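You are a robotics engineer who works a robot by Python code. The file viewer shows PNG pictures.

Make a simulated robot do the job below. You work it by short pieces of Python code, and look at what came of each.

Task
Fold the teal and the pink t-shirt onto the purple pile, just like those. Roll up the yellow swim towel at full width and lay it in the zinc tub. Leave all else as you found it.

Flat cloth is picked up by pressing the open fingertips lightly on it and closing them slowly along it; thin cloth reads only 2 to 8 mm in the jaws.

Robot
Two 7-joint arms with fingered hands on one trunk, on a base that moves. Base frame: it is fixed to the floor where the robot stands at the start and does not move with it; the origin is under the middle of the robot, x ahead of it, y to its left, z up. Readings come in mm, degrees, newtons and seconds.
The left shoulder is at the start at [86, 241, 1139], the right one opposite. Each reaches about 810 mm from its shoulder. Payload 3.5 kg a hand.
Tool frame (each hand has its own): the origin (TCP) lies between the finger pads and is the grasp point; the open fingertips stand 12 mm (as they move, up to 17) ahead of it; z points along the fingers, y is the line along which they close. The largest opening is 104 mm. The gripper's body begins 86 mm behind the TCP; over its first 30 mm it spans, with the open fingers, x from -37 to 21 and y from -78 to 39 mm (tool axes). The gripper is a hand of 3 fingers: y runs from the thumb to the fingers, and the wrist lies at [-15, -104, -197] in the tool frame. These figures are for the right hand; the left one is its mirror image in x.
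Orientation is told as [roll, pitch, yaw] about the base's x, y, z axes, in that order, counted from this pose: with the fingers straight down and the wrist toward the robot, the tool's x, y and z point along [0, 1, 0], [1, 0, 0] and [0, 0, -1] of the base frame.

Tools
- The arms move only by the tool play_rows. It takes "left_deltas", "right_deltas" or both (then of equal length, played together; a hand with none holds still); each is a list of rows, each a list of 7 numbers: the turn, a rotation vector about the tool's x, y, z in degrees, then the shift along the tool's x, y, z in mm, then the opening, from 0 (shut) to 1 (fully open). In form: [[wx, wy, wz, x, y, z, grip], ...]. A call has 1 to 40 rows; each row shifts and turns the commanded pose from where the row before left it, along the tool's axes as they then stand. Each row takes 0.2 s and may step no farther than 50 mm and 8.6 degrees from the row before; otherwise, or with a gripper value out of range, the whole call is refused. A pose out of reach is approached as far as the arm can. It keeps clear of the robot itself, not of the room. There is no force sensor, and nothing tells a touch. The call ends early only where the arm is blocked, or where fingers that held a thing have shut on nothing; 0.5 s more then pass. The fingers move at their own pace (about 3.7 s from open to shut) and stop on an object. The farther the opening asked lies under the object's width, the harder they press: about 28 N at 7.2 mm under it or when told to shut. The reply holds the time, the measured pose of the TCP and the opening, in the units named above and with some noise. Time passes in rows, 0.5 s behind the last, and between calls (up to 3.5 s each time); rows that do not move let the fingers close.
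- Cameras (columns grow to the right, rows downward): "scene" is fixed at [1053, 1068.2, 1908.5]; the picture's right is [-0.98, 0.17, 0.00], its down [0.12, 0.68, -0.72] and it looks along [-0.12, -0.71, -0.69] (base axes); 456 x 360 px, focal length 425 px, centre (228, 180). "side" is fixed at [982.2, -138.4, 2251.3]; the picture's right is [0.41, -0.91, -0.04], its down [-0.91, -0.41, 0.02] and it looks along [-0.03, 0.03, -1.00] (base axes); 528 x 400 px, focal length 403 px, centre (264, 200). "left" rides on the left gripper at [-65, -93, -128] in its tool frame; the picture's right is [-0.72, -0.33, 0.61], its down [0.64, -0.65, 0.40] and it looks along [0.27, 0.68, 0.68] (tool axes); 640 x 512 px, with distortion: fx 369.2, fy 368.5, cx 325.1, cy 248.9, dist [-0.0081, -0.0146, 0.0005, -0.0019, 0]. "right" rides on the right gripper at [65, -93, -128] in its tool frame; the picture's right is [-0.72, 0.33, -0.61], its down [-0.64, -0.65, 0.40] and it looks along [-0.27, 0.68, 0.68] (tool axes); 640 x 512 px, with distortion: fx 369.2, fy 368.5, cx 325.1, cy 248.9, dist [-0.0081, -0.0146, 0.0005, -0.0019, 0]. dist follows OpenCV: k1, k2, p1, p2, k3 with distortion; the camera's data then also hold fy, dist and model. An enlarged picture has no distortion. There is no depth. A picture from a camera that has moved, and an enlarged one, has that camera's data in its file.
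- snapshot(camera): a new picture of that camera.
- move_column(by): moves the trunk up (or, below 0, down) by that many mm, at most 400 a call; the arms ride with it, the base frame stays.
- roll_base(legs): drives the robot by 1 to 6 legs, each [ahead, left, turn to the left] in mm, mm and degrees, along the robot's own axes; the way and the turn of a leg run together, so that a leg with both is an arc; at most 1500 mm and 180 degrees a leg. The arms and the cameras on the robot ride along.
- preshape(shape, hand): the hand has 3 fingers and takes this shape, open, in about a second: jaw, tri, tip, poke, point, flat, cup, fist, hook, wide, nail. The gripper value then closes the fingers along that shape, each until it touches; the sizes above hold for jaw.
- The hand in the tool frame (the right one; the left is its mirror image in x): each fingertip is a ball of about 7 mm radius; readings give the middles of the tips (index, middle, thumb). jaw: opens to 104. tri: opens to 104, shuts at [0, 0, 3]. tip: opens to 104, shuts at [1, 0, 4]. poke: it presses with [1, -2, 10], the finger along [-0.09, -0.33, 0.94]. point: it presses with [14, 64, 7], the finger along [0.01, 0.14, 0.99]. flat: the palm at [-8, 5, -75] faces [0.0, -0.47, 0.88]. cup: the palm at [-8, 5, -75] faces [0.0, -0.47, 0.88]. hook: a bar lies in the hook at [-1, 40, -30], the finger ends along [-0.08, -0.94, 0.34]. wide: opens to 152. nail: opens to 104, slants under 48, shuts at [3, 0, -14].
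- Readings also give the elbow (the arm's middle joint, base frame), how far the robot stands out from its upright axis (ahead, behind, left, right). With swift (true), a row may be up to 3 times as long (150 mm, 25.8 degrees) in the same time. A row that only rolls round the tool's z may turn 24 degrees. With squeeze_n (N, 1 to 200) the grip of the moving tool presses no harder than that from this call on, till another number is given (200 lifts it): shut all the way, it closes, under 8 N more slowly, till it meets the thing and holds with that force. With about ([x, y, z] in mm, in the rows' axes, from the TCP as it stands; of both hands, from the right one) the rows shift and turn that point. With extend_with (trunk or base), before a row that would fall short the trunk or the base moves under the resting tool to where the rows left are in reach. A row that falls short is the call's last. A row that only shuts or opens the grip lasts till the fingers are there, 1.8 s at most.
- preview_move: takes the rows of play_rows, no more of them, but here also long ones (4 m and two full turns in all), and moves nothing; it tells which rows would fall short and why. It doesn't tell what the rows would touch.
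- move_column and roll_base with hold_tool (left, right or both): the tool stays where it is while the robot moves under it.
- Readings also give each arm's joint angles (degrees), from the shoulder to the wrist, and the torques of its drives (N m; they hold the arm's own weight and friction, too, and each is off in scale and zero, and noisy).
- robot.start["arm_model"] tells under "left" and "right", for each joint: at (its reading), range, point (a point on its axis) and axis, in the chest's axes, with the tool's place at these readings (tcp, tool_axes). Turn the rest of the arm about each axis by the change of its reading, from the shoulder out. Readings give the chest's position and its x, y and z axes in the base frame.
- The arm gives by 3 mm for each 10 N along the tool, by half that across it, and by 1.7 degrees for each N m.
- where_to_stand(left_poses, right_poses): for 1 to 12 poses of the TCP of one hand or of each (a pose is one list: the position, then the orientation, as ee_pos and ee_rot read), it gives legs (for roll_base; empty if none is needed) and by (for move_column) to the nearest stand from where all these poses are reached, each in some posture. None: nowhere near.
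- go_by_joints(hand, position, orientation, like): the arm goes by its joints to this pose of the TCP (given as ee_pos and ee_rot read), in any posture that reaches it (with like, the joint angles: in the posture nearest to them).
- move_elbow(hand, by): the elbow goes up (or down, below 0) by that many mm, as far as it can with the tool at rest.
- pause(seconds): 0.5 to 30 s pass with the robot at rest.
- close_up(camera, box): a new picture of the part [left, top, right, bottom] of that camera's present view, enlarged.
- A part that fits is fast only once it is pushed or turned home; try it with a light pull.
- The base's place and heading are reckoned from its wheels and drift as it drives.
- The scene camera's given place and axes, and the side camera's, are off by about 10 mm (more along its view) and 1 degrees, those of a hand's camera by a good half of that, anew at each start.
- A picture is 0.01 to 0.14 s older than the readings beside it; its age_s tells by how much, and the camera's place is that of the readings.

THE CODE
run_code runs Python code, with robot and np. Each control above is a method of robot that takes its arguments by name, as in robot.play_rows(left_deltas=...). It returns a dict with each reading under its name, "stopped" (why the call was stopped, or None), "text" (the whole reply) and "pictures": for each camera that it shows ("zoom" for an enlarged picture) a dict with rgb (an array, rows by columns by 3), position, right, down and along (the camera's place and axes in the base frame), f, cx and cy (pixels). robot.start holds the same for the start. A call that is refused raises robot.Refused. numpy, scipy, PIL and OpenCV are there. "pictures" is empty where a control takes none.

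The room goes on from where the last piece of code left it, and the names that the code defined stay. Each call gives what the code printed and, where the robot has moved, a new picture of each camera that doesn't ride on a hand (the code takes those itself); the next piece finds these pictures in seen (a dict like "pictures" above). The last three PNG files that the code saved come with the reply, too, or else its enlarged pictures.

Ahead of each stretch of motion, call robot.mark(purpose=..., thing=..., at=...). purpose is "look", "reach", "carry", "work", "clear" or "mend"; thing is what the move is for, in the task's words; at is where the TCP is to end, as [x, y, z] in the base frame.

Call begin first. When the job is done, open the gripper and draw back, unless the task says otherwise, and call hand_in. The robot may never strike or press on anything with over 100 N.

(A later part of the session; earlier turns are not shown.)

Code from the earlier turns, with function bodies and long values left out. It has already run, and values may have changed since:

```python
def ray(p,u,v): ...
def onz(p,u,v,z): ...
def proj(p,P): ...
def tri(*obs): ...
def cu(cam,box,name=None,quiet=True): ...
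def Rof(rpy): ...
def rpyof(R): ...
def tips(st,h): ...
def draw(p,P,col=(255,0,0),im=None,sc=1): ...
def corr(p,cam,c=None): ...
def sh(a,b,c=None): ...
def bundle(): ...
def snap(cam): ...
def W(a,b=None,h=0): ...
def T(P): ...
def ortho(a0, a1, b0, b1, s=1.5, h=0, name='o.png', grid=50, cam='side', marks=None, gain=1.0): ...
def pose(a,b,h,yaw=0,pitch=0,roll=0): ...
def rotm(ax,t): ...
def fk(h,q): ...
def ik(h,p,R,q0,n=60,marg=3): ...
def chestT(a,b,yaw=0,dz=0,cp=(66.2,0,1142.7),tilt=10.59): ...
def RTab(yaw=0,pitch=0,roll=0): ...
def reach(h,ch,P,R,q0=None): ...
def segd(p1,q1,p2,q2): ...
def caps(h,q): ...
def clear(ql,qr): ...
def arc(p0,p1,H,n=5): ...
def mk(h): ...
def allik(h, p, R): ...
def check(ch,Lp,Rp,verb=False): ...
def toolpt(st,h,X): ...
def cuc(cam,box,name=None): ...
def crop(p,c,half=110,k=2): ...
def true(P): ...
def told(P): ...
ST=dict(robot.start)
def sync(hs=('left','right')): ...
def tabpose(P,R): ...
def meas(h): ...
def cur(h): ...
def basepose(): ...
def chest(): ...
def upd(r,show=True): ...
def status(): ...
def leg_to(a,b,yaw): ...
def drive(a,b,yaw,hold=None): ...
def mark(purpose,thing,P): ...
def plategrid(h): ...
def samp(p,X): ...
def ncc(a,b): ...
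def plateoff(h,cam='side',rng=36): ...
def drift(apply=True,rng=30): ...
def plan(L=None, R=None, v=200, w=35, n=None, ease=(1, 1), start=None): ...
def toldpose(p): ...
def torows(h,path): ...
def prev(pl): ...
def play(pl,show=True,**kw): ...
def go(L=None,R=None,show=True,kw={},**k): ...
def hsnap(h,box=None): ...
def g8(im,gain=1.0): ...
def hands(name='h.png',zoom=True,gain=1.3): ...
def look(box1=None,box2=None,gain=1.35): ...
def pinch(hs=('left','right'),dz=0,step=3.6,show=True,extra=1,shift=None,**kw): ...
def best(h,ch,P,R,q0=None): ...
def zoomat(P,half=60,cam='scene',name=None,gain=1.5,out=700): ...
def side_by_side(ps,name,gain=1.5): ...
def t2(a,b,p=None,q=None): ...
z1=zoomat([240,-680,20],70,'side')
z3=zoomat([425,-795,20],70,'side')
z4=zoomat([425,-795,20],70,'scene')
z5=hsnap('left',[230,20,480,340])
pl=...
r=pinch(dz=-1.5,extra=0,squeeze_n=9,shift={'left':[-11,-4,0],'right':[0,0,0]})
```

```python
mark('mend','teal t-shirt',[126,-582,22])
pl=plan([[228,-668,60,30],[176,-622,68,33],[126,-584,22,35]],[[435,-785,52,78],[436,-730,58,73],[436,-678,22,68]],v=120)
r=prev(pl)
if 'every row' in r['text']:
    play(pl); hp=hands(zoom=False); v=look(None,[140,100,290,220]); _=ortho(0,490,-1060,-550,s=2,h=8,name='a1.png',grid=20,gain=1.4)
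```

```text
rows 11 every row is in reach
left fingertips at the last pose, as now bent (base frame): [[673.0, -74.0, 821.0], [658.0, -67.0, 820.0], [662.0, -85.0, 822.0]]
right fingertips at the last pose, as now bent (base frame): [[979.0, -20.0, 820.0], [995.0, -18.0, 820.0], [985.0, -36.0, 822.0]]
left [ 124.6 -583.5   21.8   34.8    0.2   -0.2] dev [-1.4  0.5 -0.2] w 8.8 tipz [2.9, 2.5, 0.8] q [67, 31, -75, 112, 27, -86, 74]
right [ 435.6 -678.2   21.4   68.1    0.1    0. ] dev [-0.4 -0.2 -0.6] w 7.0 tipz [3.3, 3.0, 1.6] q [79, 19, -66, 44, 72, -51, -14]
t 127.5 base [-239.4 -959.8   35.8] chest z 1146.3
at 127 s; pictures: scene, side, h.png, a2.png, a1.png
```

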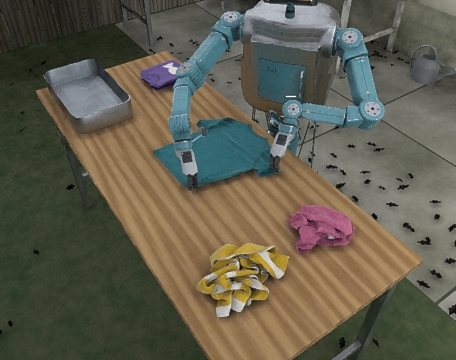

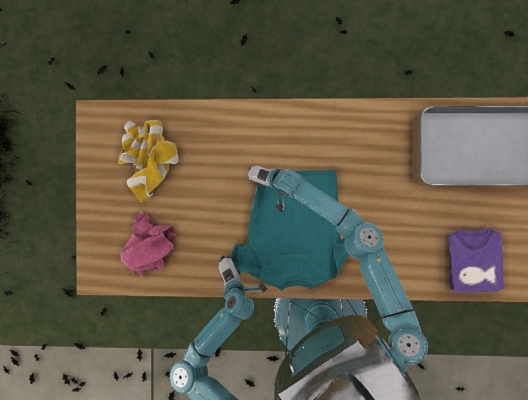

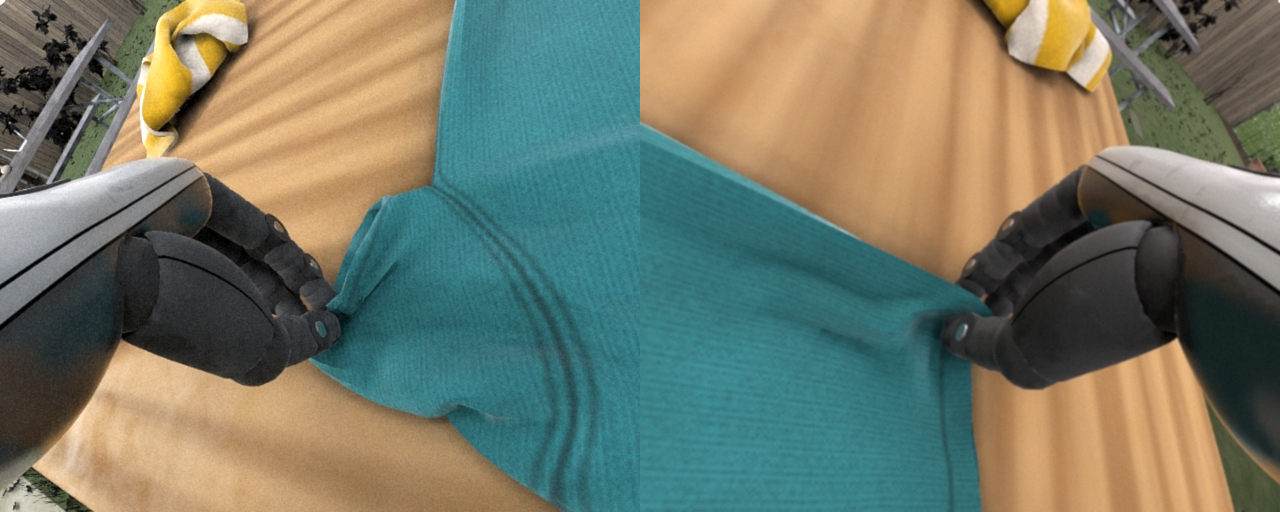

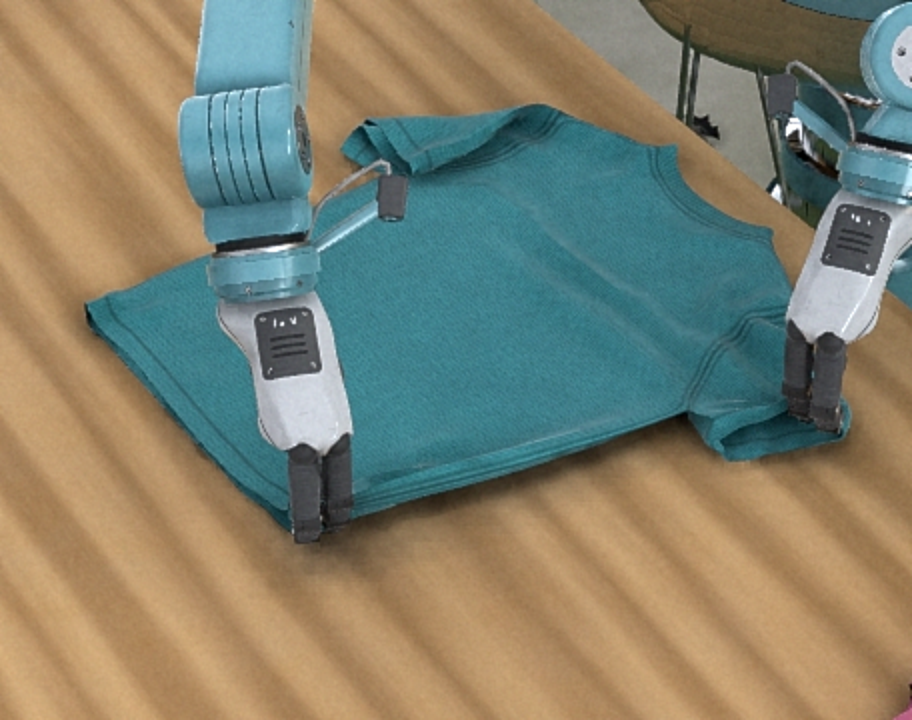

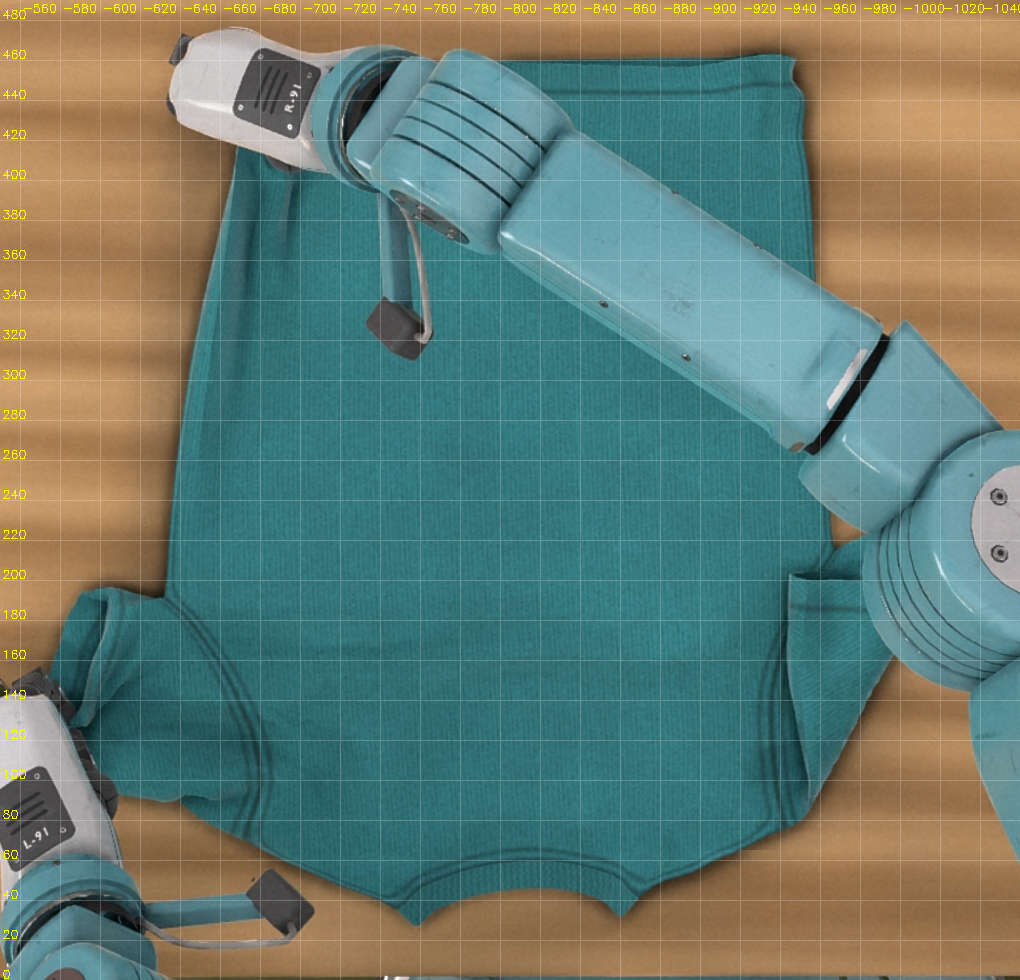

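```python
mark('work','teal t-shirt',[133,-848,28])
pl=plan([[127,-625,100,22,0,3],[130,-717,138,0,0,8],[132,-805,105,-22,0,12],[133,-848,28,-38,0,15]],[[436,-682,36,72,-4],[437,-700,48,78,-14],[438,-724,42,84,-26],[438,-738,26,86,-34]],v=140)
r=prev(pl)
if 'every row' in r['text']:
    play(pl); hp=hands(zoom=False); v=look(None,[140,100,290,220]); _=ortho(0,490,-1060,-620,s=2,h=10,name='a1.png',grid=20,gain=1.4)
```

```text
rows 16 every row is in reach
left fingertips at the last pose, as now bent (base frame): [[794.0, -321.0, 824.0], [795.0, -305.0, 829.0], [780.0, -314.0, 828.0]]
right fingertips at the last pose, as now bent (base frame): [[1004.0, -77.0, 829.0], [1020.0, -71.0, 829.0], [1015.0, -87.0, 821.0]]
left [ 131.8 -848.    27.4  -38.1    0.1   14.7] dev [-1.2  0.  -0.6] w 8.3 tipz [2.9, 2.1, 1.4] q [76, 5, -94, 112, 33, -71, 33]
right [ 437.6 -738.6   25.6   86.   -33.9    0.2] dev [-0.4 -0.6 -0.4] w 6.9 tipz [3.3, 3.0, 1.6] q [55, 33, -37, 56, 114, -45, -76]
t 131.1 base [-239.4 -959.8   35.8] chest z 1145.5
at 131 s; pictures: scene, side, h.png, a2.png, a1.png
```

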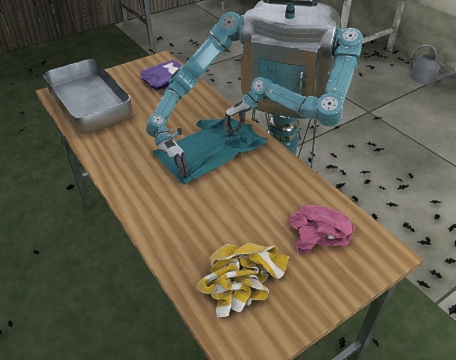

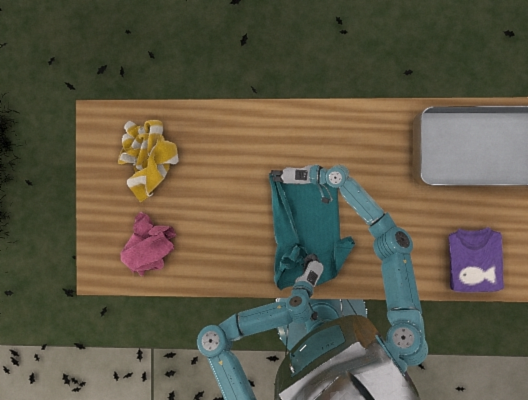

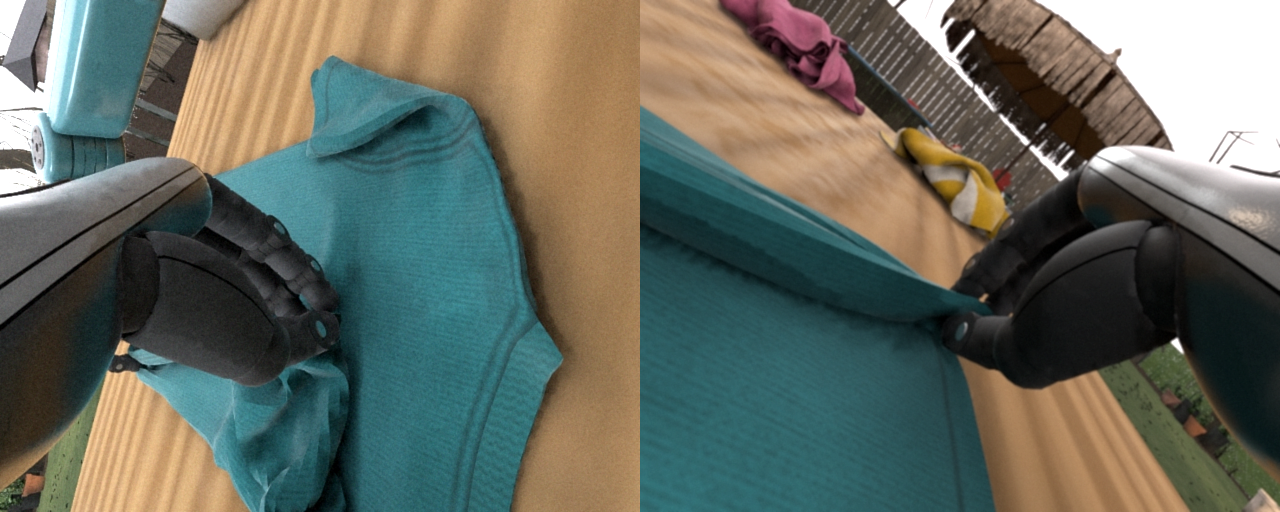

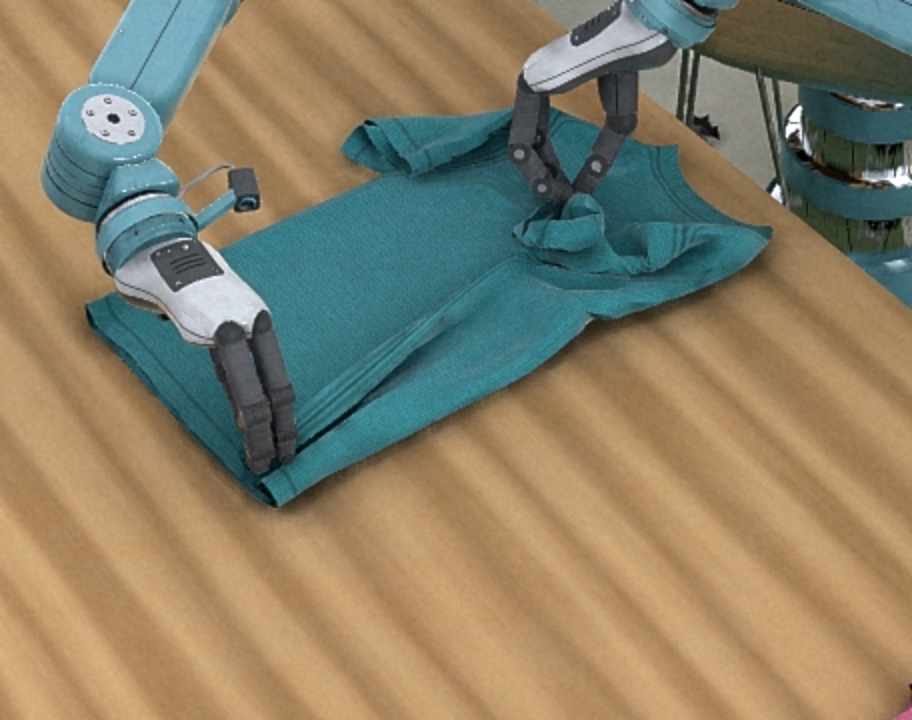

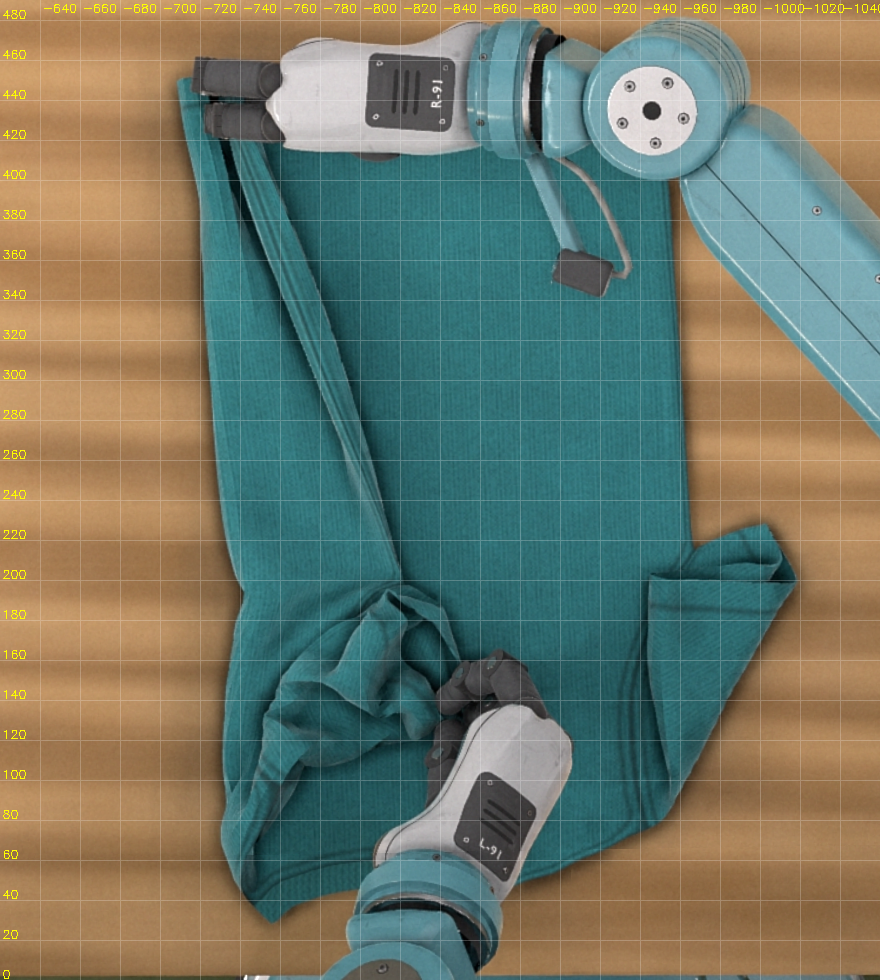

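```python
mark('mend','teal t-shirt',[160,-574,22])
pl=plan([[150,-805,100,-22,0,10],[160,-717,138,0,0,5],[162,-622,100,22,0,0],[160,-574,24,35,0,0]],[[438,-724,42,84,-24],[437,-700,48,78,-12],[436,-682,36,72,-3],[436,-674,22,68,0]],v=170)
r=prev(pl)
if 'every row' in r['text']:
    play(pl); hp=hands(zoom=False); v=look(None,[140,100,290,220]); _=ortho(0,490,-1060,-520,s=2,h=8,name='a1.png',grid=20,gain=1.4)
```

```text
rows 14 every row is in reach
left fingertips at the last pose, as now bent (base frame): [[700.0, -50.0, 822.0], [684.0, -44.0, 823.0], [688.0, -59.0, 824.0]]
right fingertips at the last pose, as now bent (base frame): [[977.0, -18.0, 820.0], [994.0, -17.0, 820.0], [984.0, -33.0, 821.0]]
left [ 158.7 -573.1   23.5   35.1    0.     0. ] dev [-1.3  0.9 -0.5] w 5.6 tipz [2.8, 3.0, 1.4] q [69, 27, -74, 104, 28, -84, 71]
right [ 435.8 -674.1   21.6   68.1   -0.1   -0.1] dev [-0.2 -0.1 -0.4] w 6.7 tipz [3.3, 3.0, 1.6] q [81, 19, -69, 43, 75, -49, -13]
t 134.4 base [-239.4 -959.8   35.8] chest z 1145.5
at 135 s; pictures: scene, side, h.png, a2.png, a1.png
```

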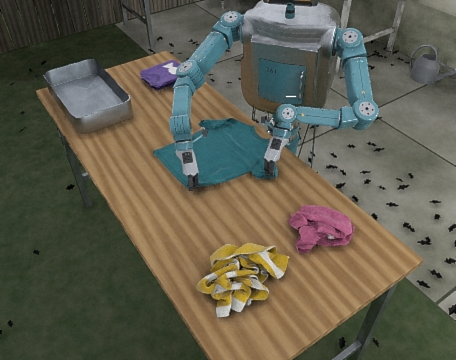

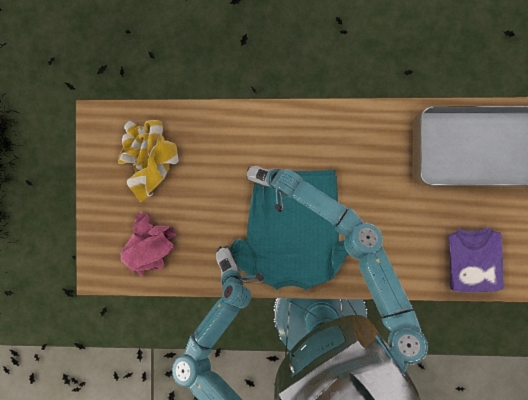

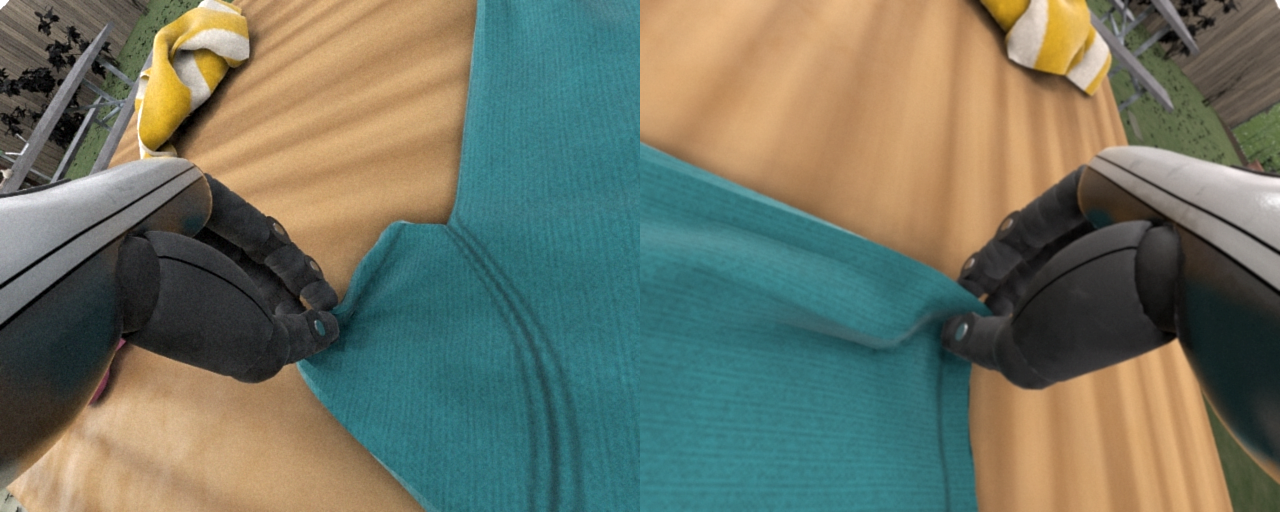

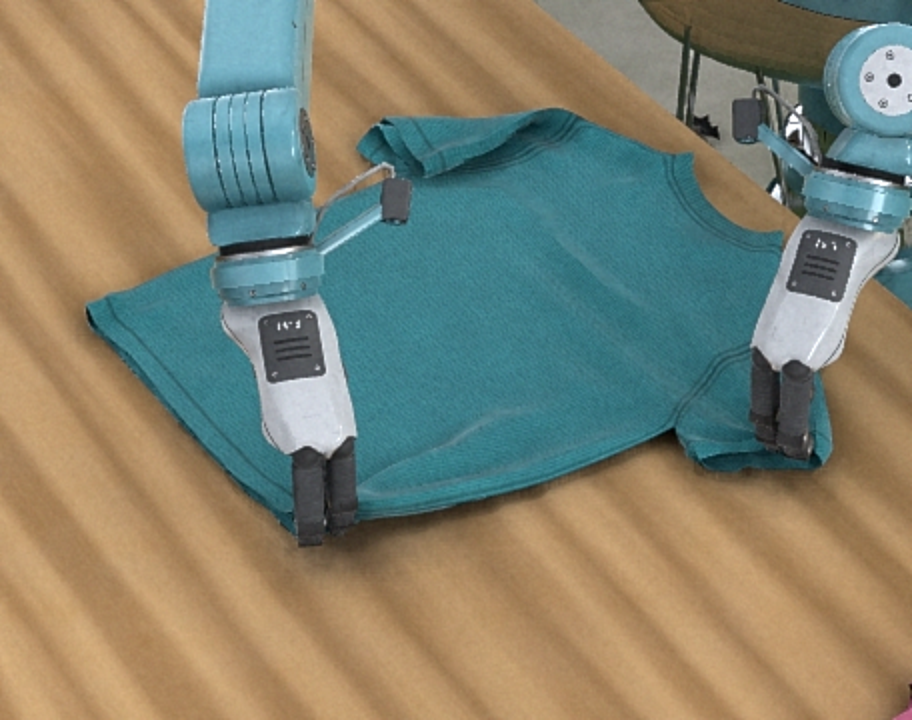

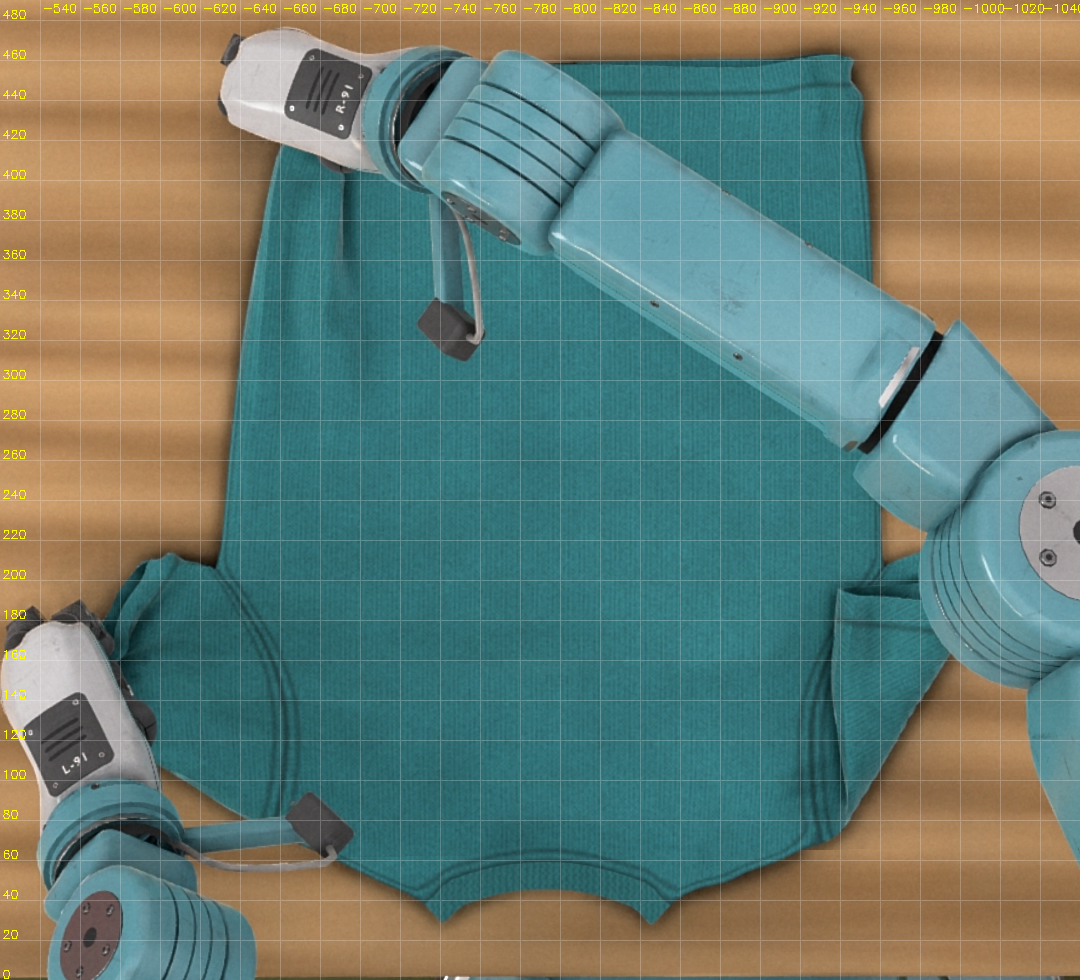

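```python
ch=chest()
for yw,pit in [(45,0),(55,0),(55,-15),(70,0),(70,-15),(85,0)]: print(yw,pit,check(ch,[[163,-828,28,yw,pit,0]],[[438,-734,26,86,-34]]))
mark('work','teal t-shirt',[163,-828,28])
pl=plan([[161,-612,92,40,0,0],[163,-705,130,48,0,0],[164,-790,98,55,0,0],[164,-828,28,58,0,0]],[[436,-678,36,72,-4],[437,-698,48,78,-14],[438,-721,42,84,-26],[438,-735,26,86,-34]],v=140)
r=prev(pl)
if 'every row' in r['text']:
    play(pl); hp=hands(zoom=False); v=look(None,[140,100,290,220]); _=ortho(0,490,-1060,-620,s=2,h=10,name='a1.png',grid=20,gain=1.4)
```

```text
45 0 (0, 9, 118, 55, 92)
55 0 (0, 6, 109, 55, 87)
55 -15 (0, 0, 89, 55, 86)
70 0 (0, 1, 92, 55, 78)
70 -15 (0, -5, 64, 55, 72)
85 0 (0, -3, 81, 55, 68)
rows 15 every row is in reach
left fingertips at the last pose, as now bent (base frame): [[810.0, -274.0, 826.0], [794.0, -275.0, 826.0], [804.0, -287.0, 828.0]]
right fingertips at the last pose, as now bent (base frame): [[1003.0, -74.0, 829.0], [1018.0, -68.0, 829.0], [1013.0, -85.0, 821.0]]
left [ 162.7 -827.7   27.8   58.1   -0.2    0.2] dev [-1.3  0.3 -0.2] w 5.6 tipz [2.8, 3.0, 1.4] q [81, -18, -98, 86, 42, -110, 123]
right [ 437.8 -735.5   25.7   85.9  -33.9    0.1] dev [-0.2 -0.5 -0.3] w 6.7 tipz [3.3, 3.0, 2.4] q [55, 33, -38, 56, 115, -44, -76]
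t 138.1 base [-239.4 -959.8   35.8] chest z 1146.2
at 138 s; pictures: scene, side, h.png, a2.png, a1.png
```

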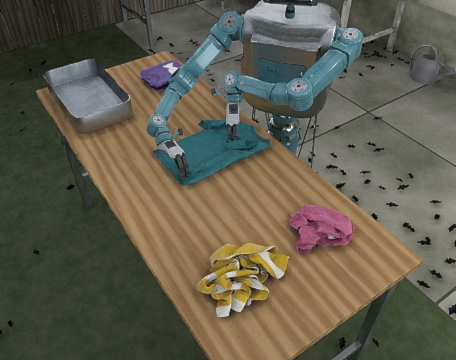

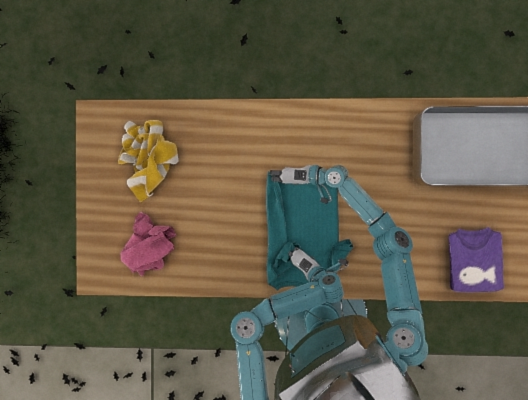

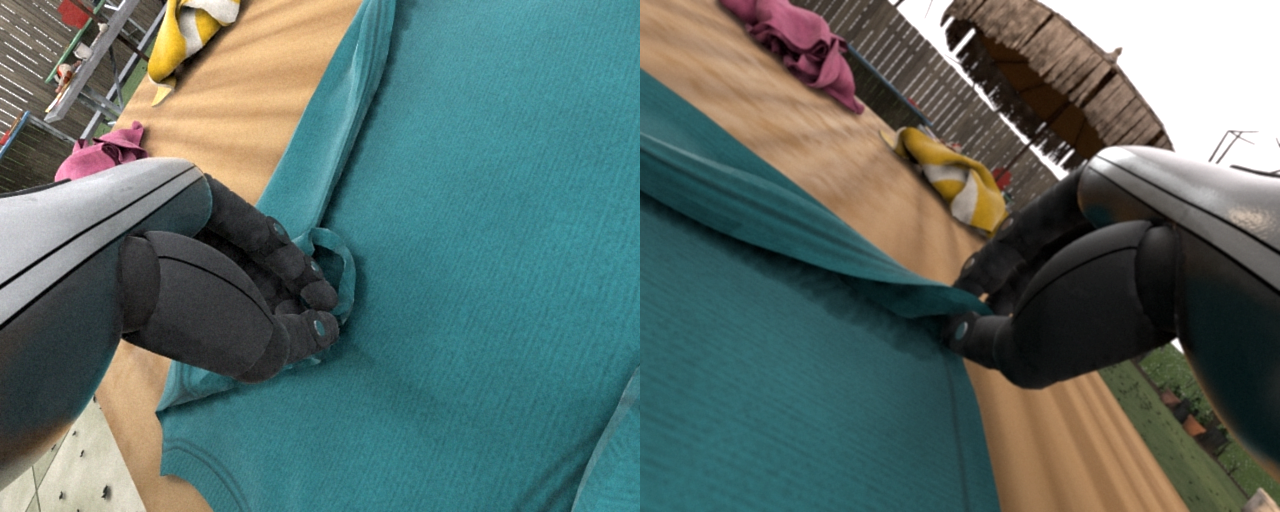

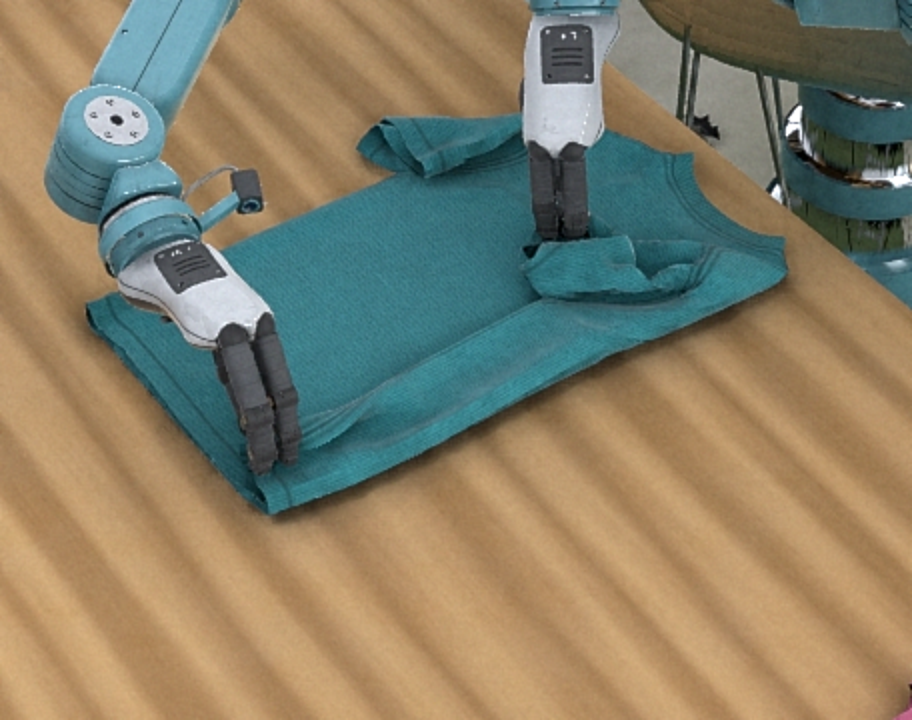

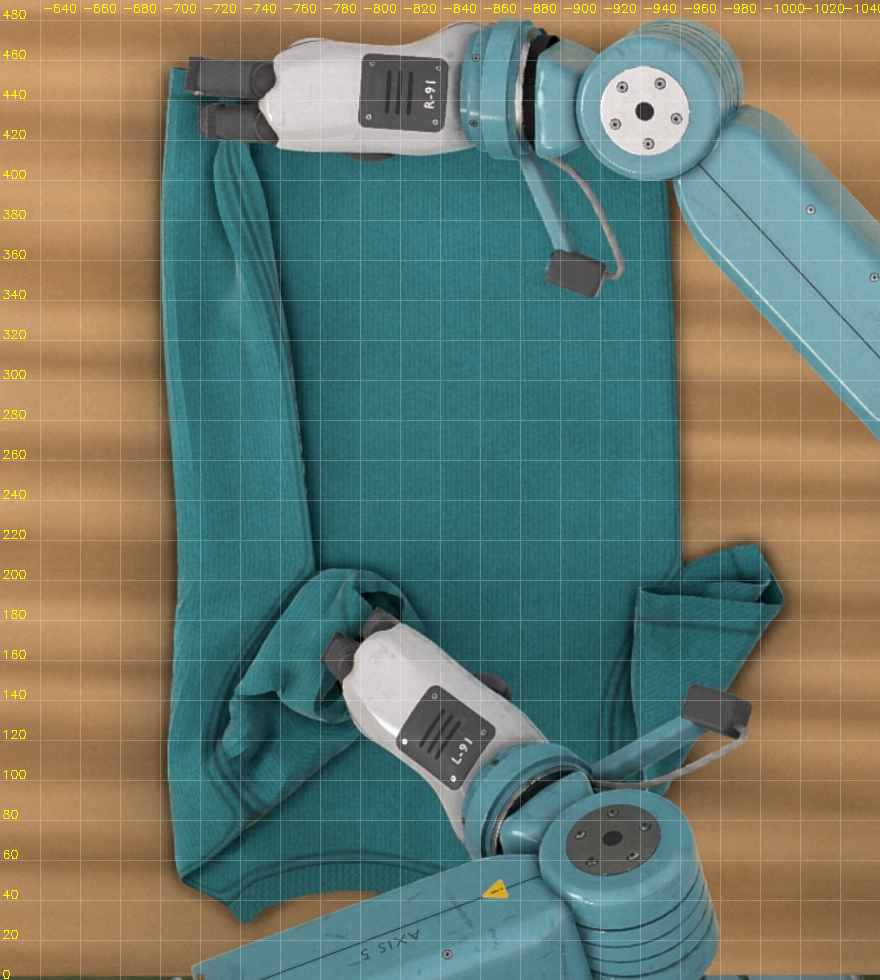

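```python
mark('clear','teal t-shirt',[190,-780,120])
pl=plan([[164,-830,27,None,None,None,.2],[170,-822,70,45,0,0,.26],[215,-745,125,10,0,0,.26]],[[438,-750,29,86,-32,0,.2],[428,-790,70,80,-18,0,.26],[370,-815,125,60,0,0,.3]],v=170,w=45)
r=prev(pl)
if 'every row' in r['text']:
    play(pl,False); mark('reach','teal t-shirt',[432,-935,11]); drive(-240,-674,-35); drift(rng=24)
    v=look(None,[140,100,290,220]); _=ortho(0,490,-1060,-620,s=2,h=8,name='a1.png',grid=20,gain=1.4)
```

```text
rows 14 every row is in reach
left fingertips at the last pose, as now bent (base frame): [[825.0, -184.0, 923.0], [813.0, -173.0, 923.0], [810.0, -189.0, 925.0]]
right fingertips at the last pose, as now bent (base frame): [[980.0, -173.0, 923.0], [997.0, -174.0, 923.0], [984.0, -188.0, 924.0]]
left [  101.7 -1040.5   124.9   -62.5     0.      0.1] dev [0. 0. 0.] w 26.0 tipz [3.3, 3.1, 3.0] q [96, 7, -89, 99, 51, -77, 70]
right [   80.2 -1211.1   125.3   -12.5    -0.2    -0.3] dev [0. 0. 0.] w 30.0 tipz [3.4, 4.7, 3.5] q [77, 54, -63, 103, 65, -66, 22]
t 145.0 base [-234.8 -671.4  -36.8] chest z 1146.5
left offset (a,b) [7.8 9.6] ncc 0.77
right offset (a,b) [10.   8.7] ncc 0.88
turn 0.43 base [-229.2 -664.7  -36.4]
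at 145 s; pictures: scene, side, a2.png, a1.png
```

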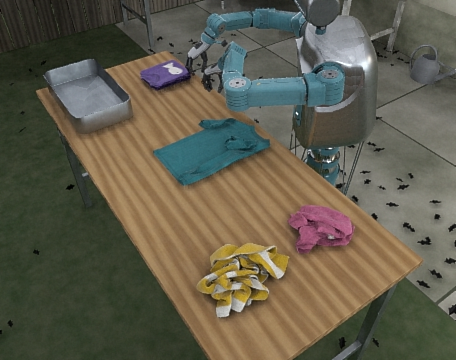

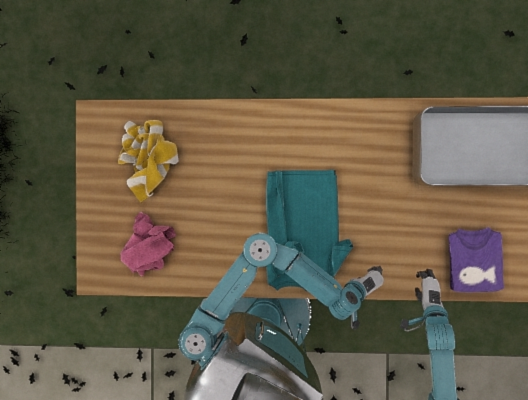

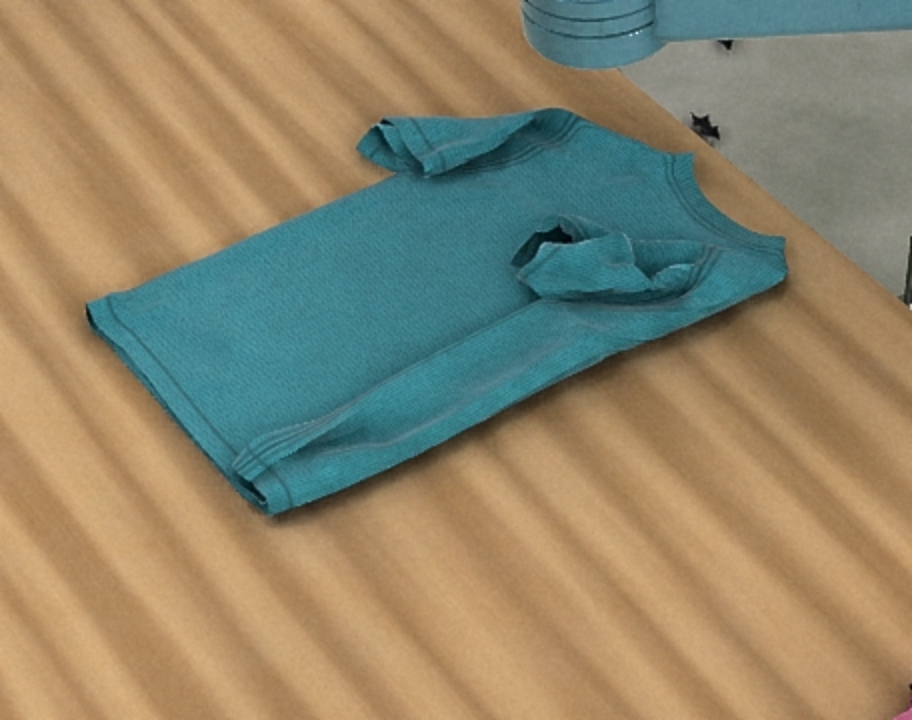

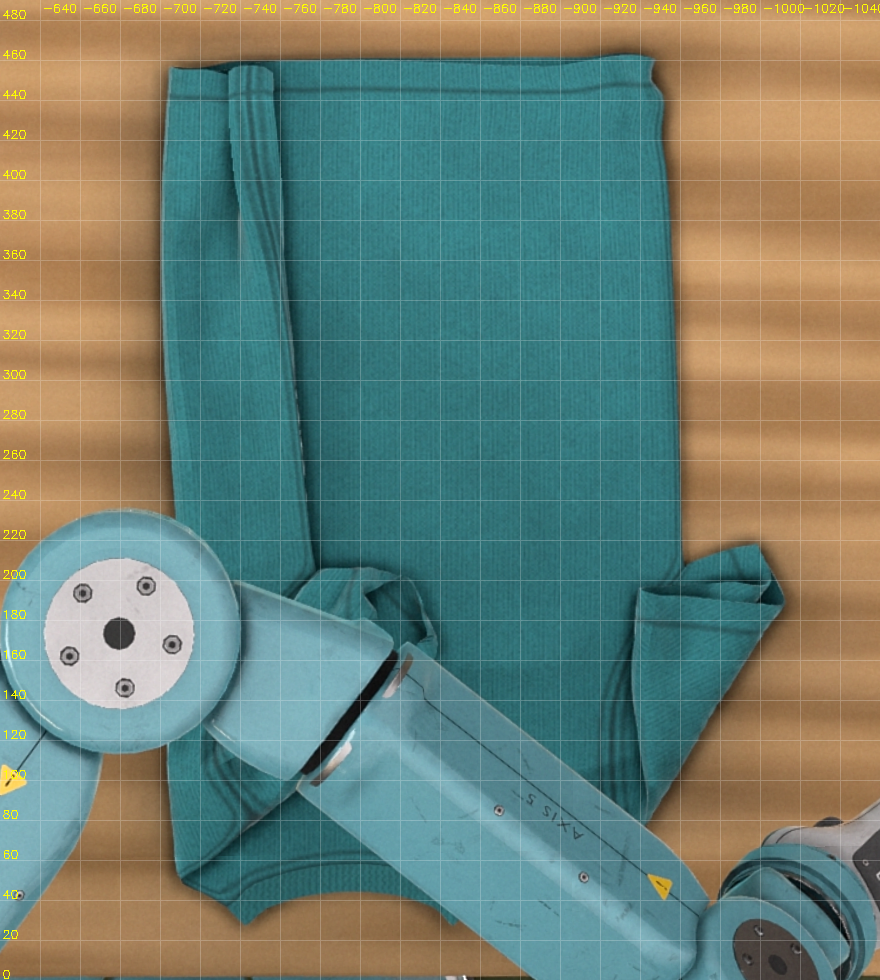

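```python
ch=chest()
print(check(ch,arc([432,-939,10,-85,0],[432,-832,25,-85,-35],45),arc([176,-986,10,-110,0],[178,-792,38,-55,-10],90),verb=True))
mark('reach','teal t-shirt',[432,-939,11])
pl=plan([[300,-960,120,-75,0,0,.25],[428,-939,50,-85,0,0,.25],[432,-939,30],[432,-939,10.3]],[[120,-1120,115,-50,0,0,.29],[174,-995,58,-105,0,0,.29],[176,-986,35,-110],[176,-986,10.5]],v=190,w=45)
r=prev(pl)
```

```text
[ 70.   3.  -1.  36.  31. -72. -54.] 26 0 [  96.  -10. -113.   64.   77. -100.  150.] 13 0 clr 64
[ 64.  11. -12.  52.  46. -75. -46.] 34 0 [ 107.  -12. -113.   74.   83. -102.  148.] 11 0 clr 68
[ 53.  20.  -9.  69.  61. -71. -48.] 43 0 [ 109.  -16. -106.   82.   75. -107.  142.] 7 0 clr 94
[ 43.  30. -10.  73.  84. -60. -58.] 53 0 [  99.  -22. -101.   87.   57. -111.  132.] 1 0 clr 95
[ 40.  34. -15.  69. 101. -52. -71.] 57 0 [  80.  -22. -101.   84.   32. -113.  121.] 1 0 clr 85
(0, 0, 63, 35, 86)
rows 16 every row is in reach
left fingertips at the last pose, as now bent (base frame): [[1098.0, -301.0, 807.0], [1112.0, -292.0, 807.0], [1082.0, -262.0, 808.0]]
right fingertips at the last pose, as now bent (base frame): [[890.0, -454.0, 808.0], [873.0, -455.0, 808.0], [880.0, -409.0, 809.0]]
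at 145 s; pictures: scene, side
```

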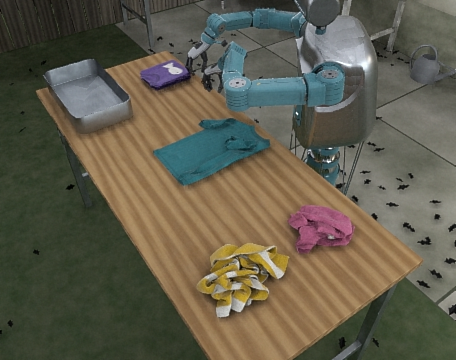

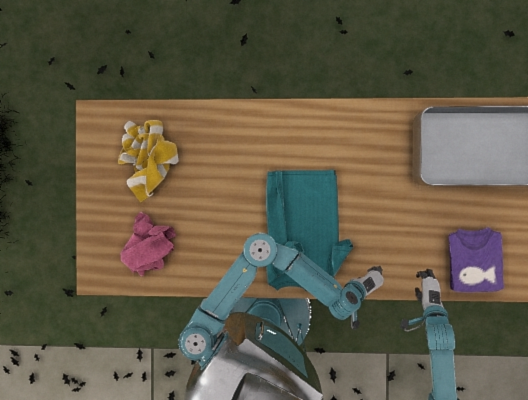

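```python
play(pl); hp=hands()
```

```text
left [ 431.4 -938.8   12.4  -84.7   -0.3    0.1] dev [-0.6  0.2  2.1] w 25.5 tipz [4.7, 3.1, 3.0] q [82, 19, -75, 36, 97, -51, -42]
right [ 176.  -985.6   13.4 -109.8    0.1    0.1] dev [-0.   0.4  2.9] w 30.4 tipz [3.4, 4.7, 2.7] q [84, -7, -94, 64, 56, -112, 144]
t 148.7 base [-229.4 -664.9  -36.4] chest z 1146.9
at 149 s; pictures: scene, side, h.png
```

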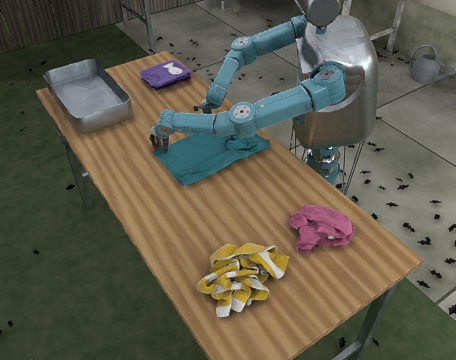

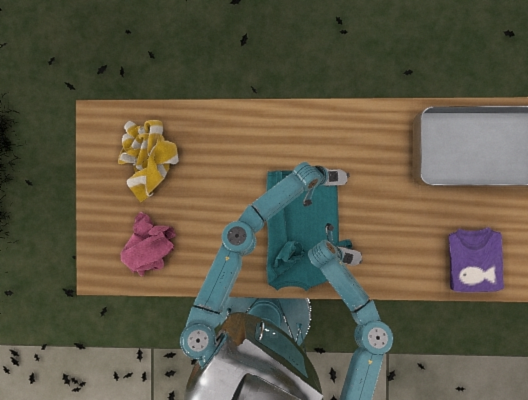

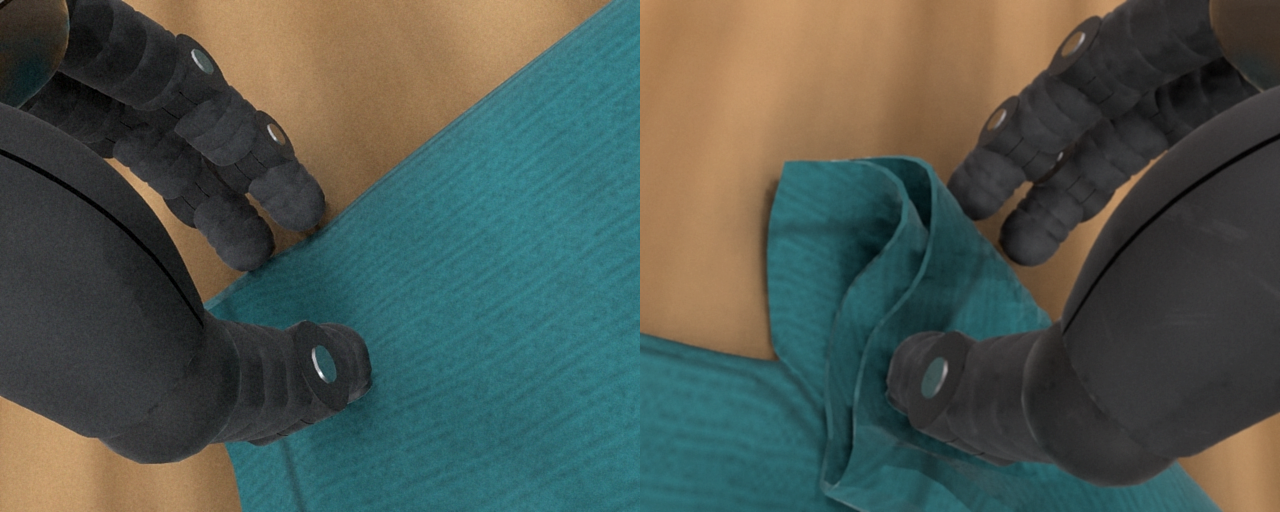

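```python
r=pinch(extra=0,squeeze_n=9); print(ST['left_fingertips'],ST['right_fingertips']); hp=hands()
```

```text
left [ 431.2 -938.7   11.1  -84.7   -0.2    0. ] dev [-0.8  0.3  0.8] w 7.1 tipz [3.2, 1.6, 0.8] q [82, 19, -75, 37, 97, -51, -42]
right [ 176.  -985.4   12.  -109.7    0.     0. ] dev [-0.   0.6  1.5] w 11.8 tipz [1.5, 2.5, 1.4] q [84, -7, -95, 64, 56, -112, 144]
t 151.4 base [-229.4 -664.9  -36.4] chest z 1146.6
[[-5.9, 8.2, 3.2], [10.3, 7.3, 1.6], [-1.0, -5.8, 0.8]] [[6.3, 9.3, 1.5], [-11.7, 9.6, 2.5], [0.9, -6.9, 1.4]]
at 151 s; pictures: scene, side, h.png
```

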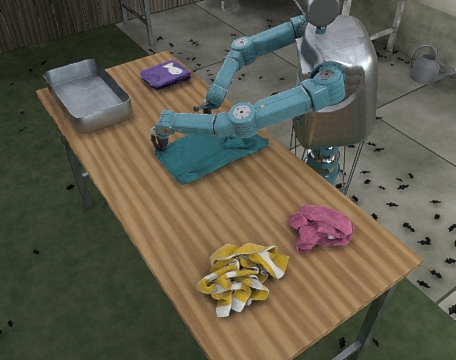

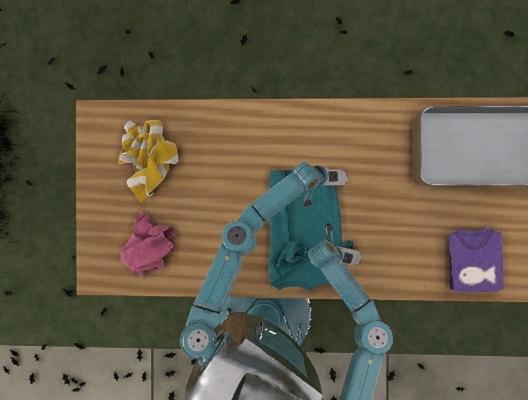

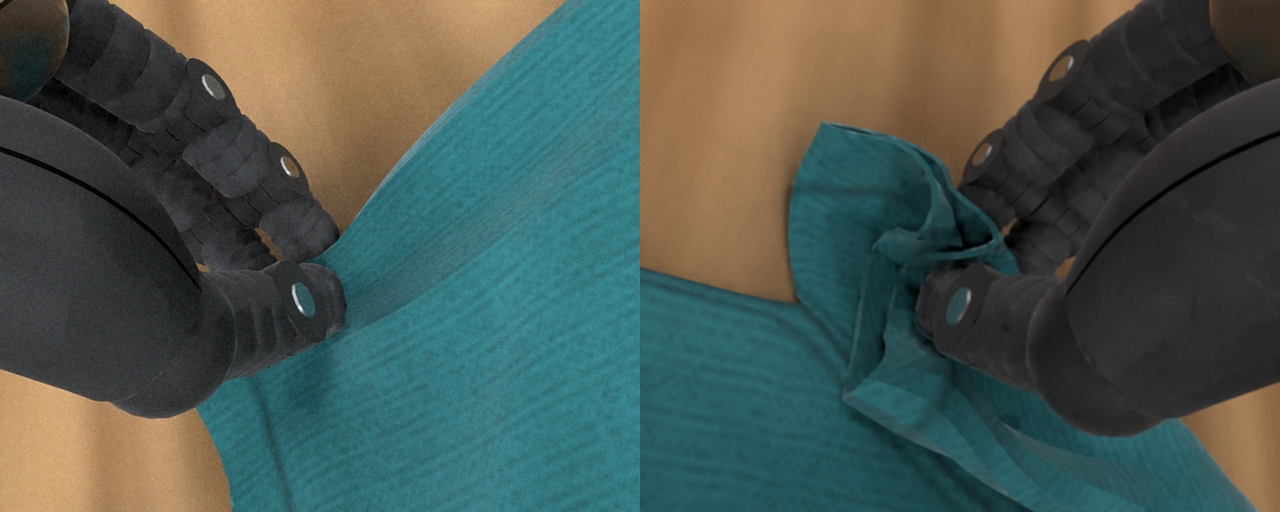

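```python
_=ortho(0,490,-1060,-620,s=2,h=8,name='a1.png',grid=20,gain=1.4)
```

```text
at 151 s; pictures: a1.png
```

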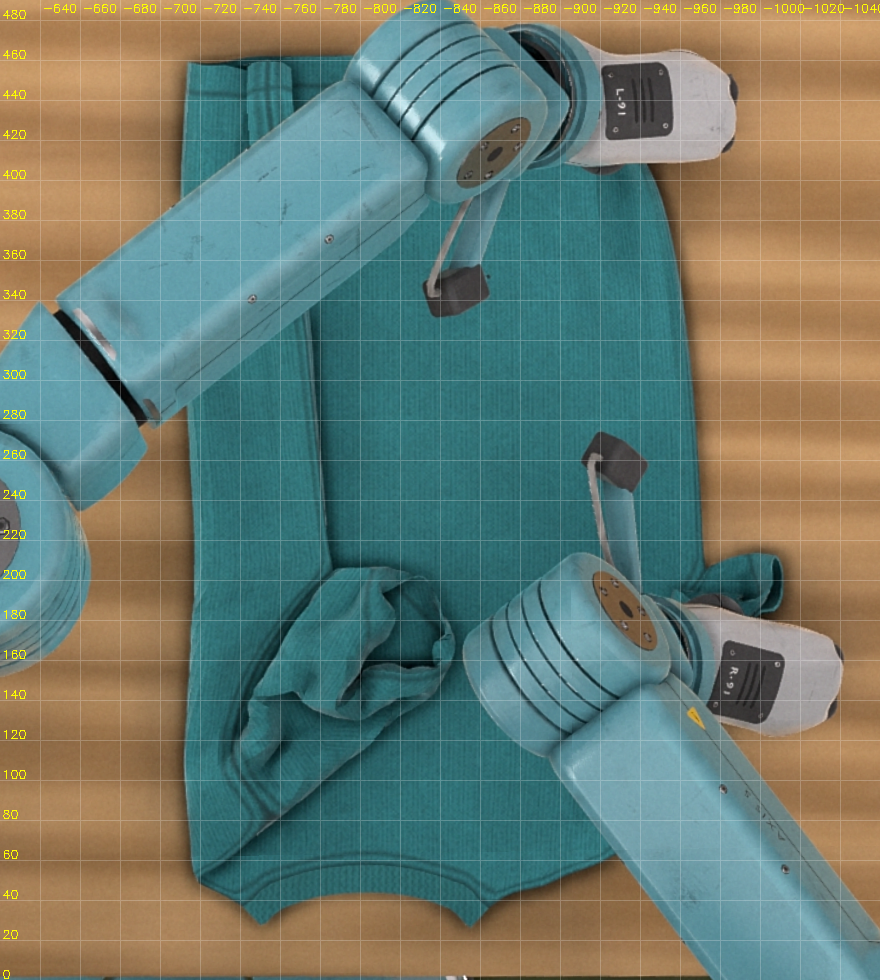

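```python
mark('work','teal t-shirt',[177,-812,38])
pl=plan([[431,-925,42,-85,-5],[432,-892,58,-85,-16],[432,-862,48,-85,-28],[432,-845,25,-85,-36]],[[176,-960,70,-100,0,0],[176,-892,102,-80,0,0],[177,-835,80,-55,0,0],[177,-812,38,-42,0,0]],v=130,w=40)
r=prev(pl)
if 'every row' in r['text']:
    play(pl); hp=hands(zoom=False); v=look(None,[140,100,290,220]); _=ortho(0,490,-1000,-620,s=2,h=10,name='a1.png',grid=20,gain=1.4)
```

```text
rows 13 every row is in reach
left fingertips at the last pose, as now bent (base frame): [[1051.0, -205.0, 828.0], [1066.0, -196.0, 829.0], [1049.0, -192.0, 822.0]]
right fingertips at the last pose, as now bent (base frame): [[818.0, -272.0, 837.0], [814.0, -288.0, 837.0], [801.0, -272.0, 839.0]]
left [ 431.2 -844.9   25.   -85.2  -35.9    0.2] dev [-0.8  0.1  0. ] w 7.0 tipz [3.2, 2.4, 0.8] q [50, 44, -44, 67, 129, -38, -81]
right [ 176.4 -811.4   38.6  -42.     0.1    0. ] dev [-0.6  0.6  0.6] w 7.4 tipz [3.1, 1.7, 1.4] q [86, -12, -98, 94, 41, -100, 111]
t 155.2 base [-229.4 -664.9  -36.4] chest z 1146.4
at 160 s; pictures: scene, side, h.png, a2.png, a1.png
```

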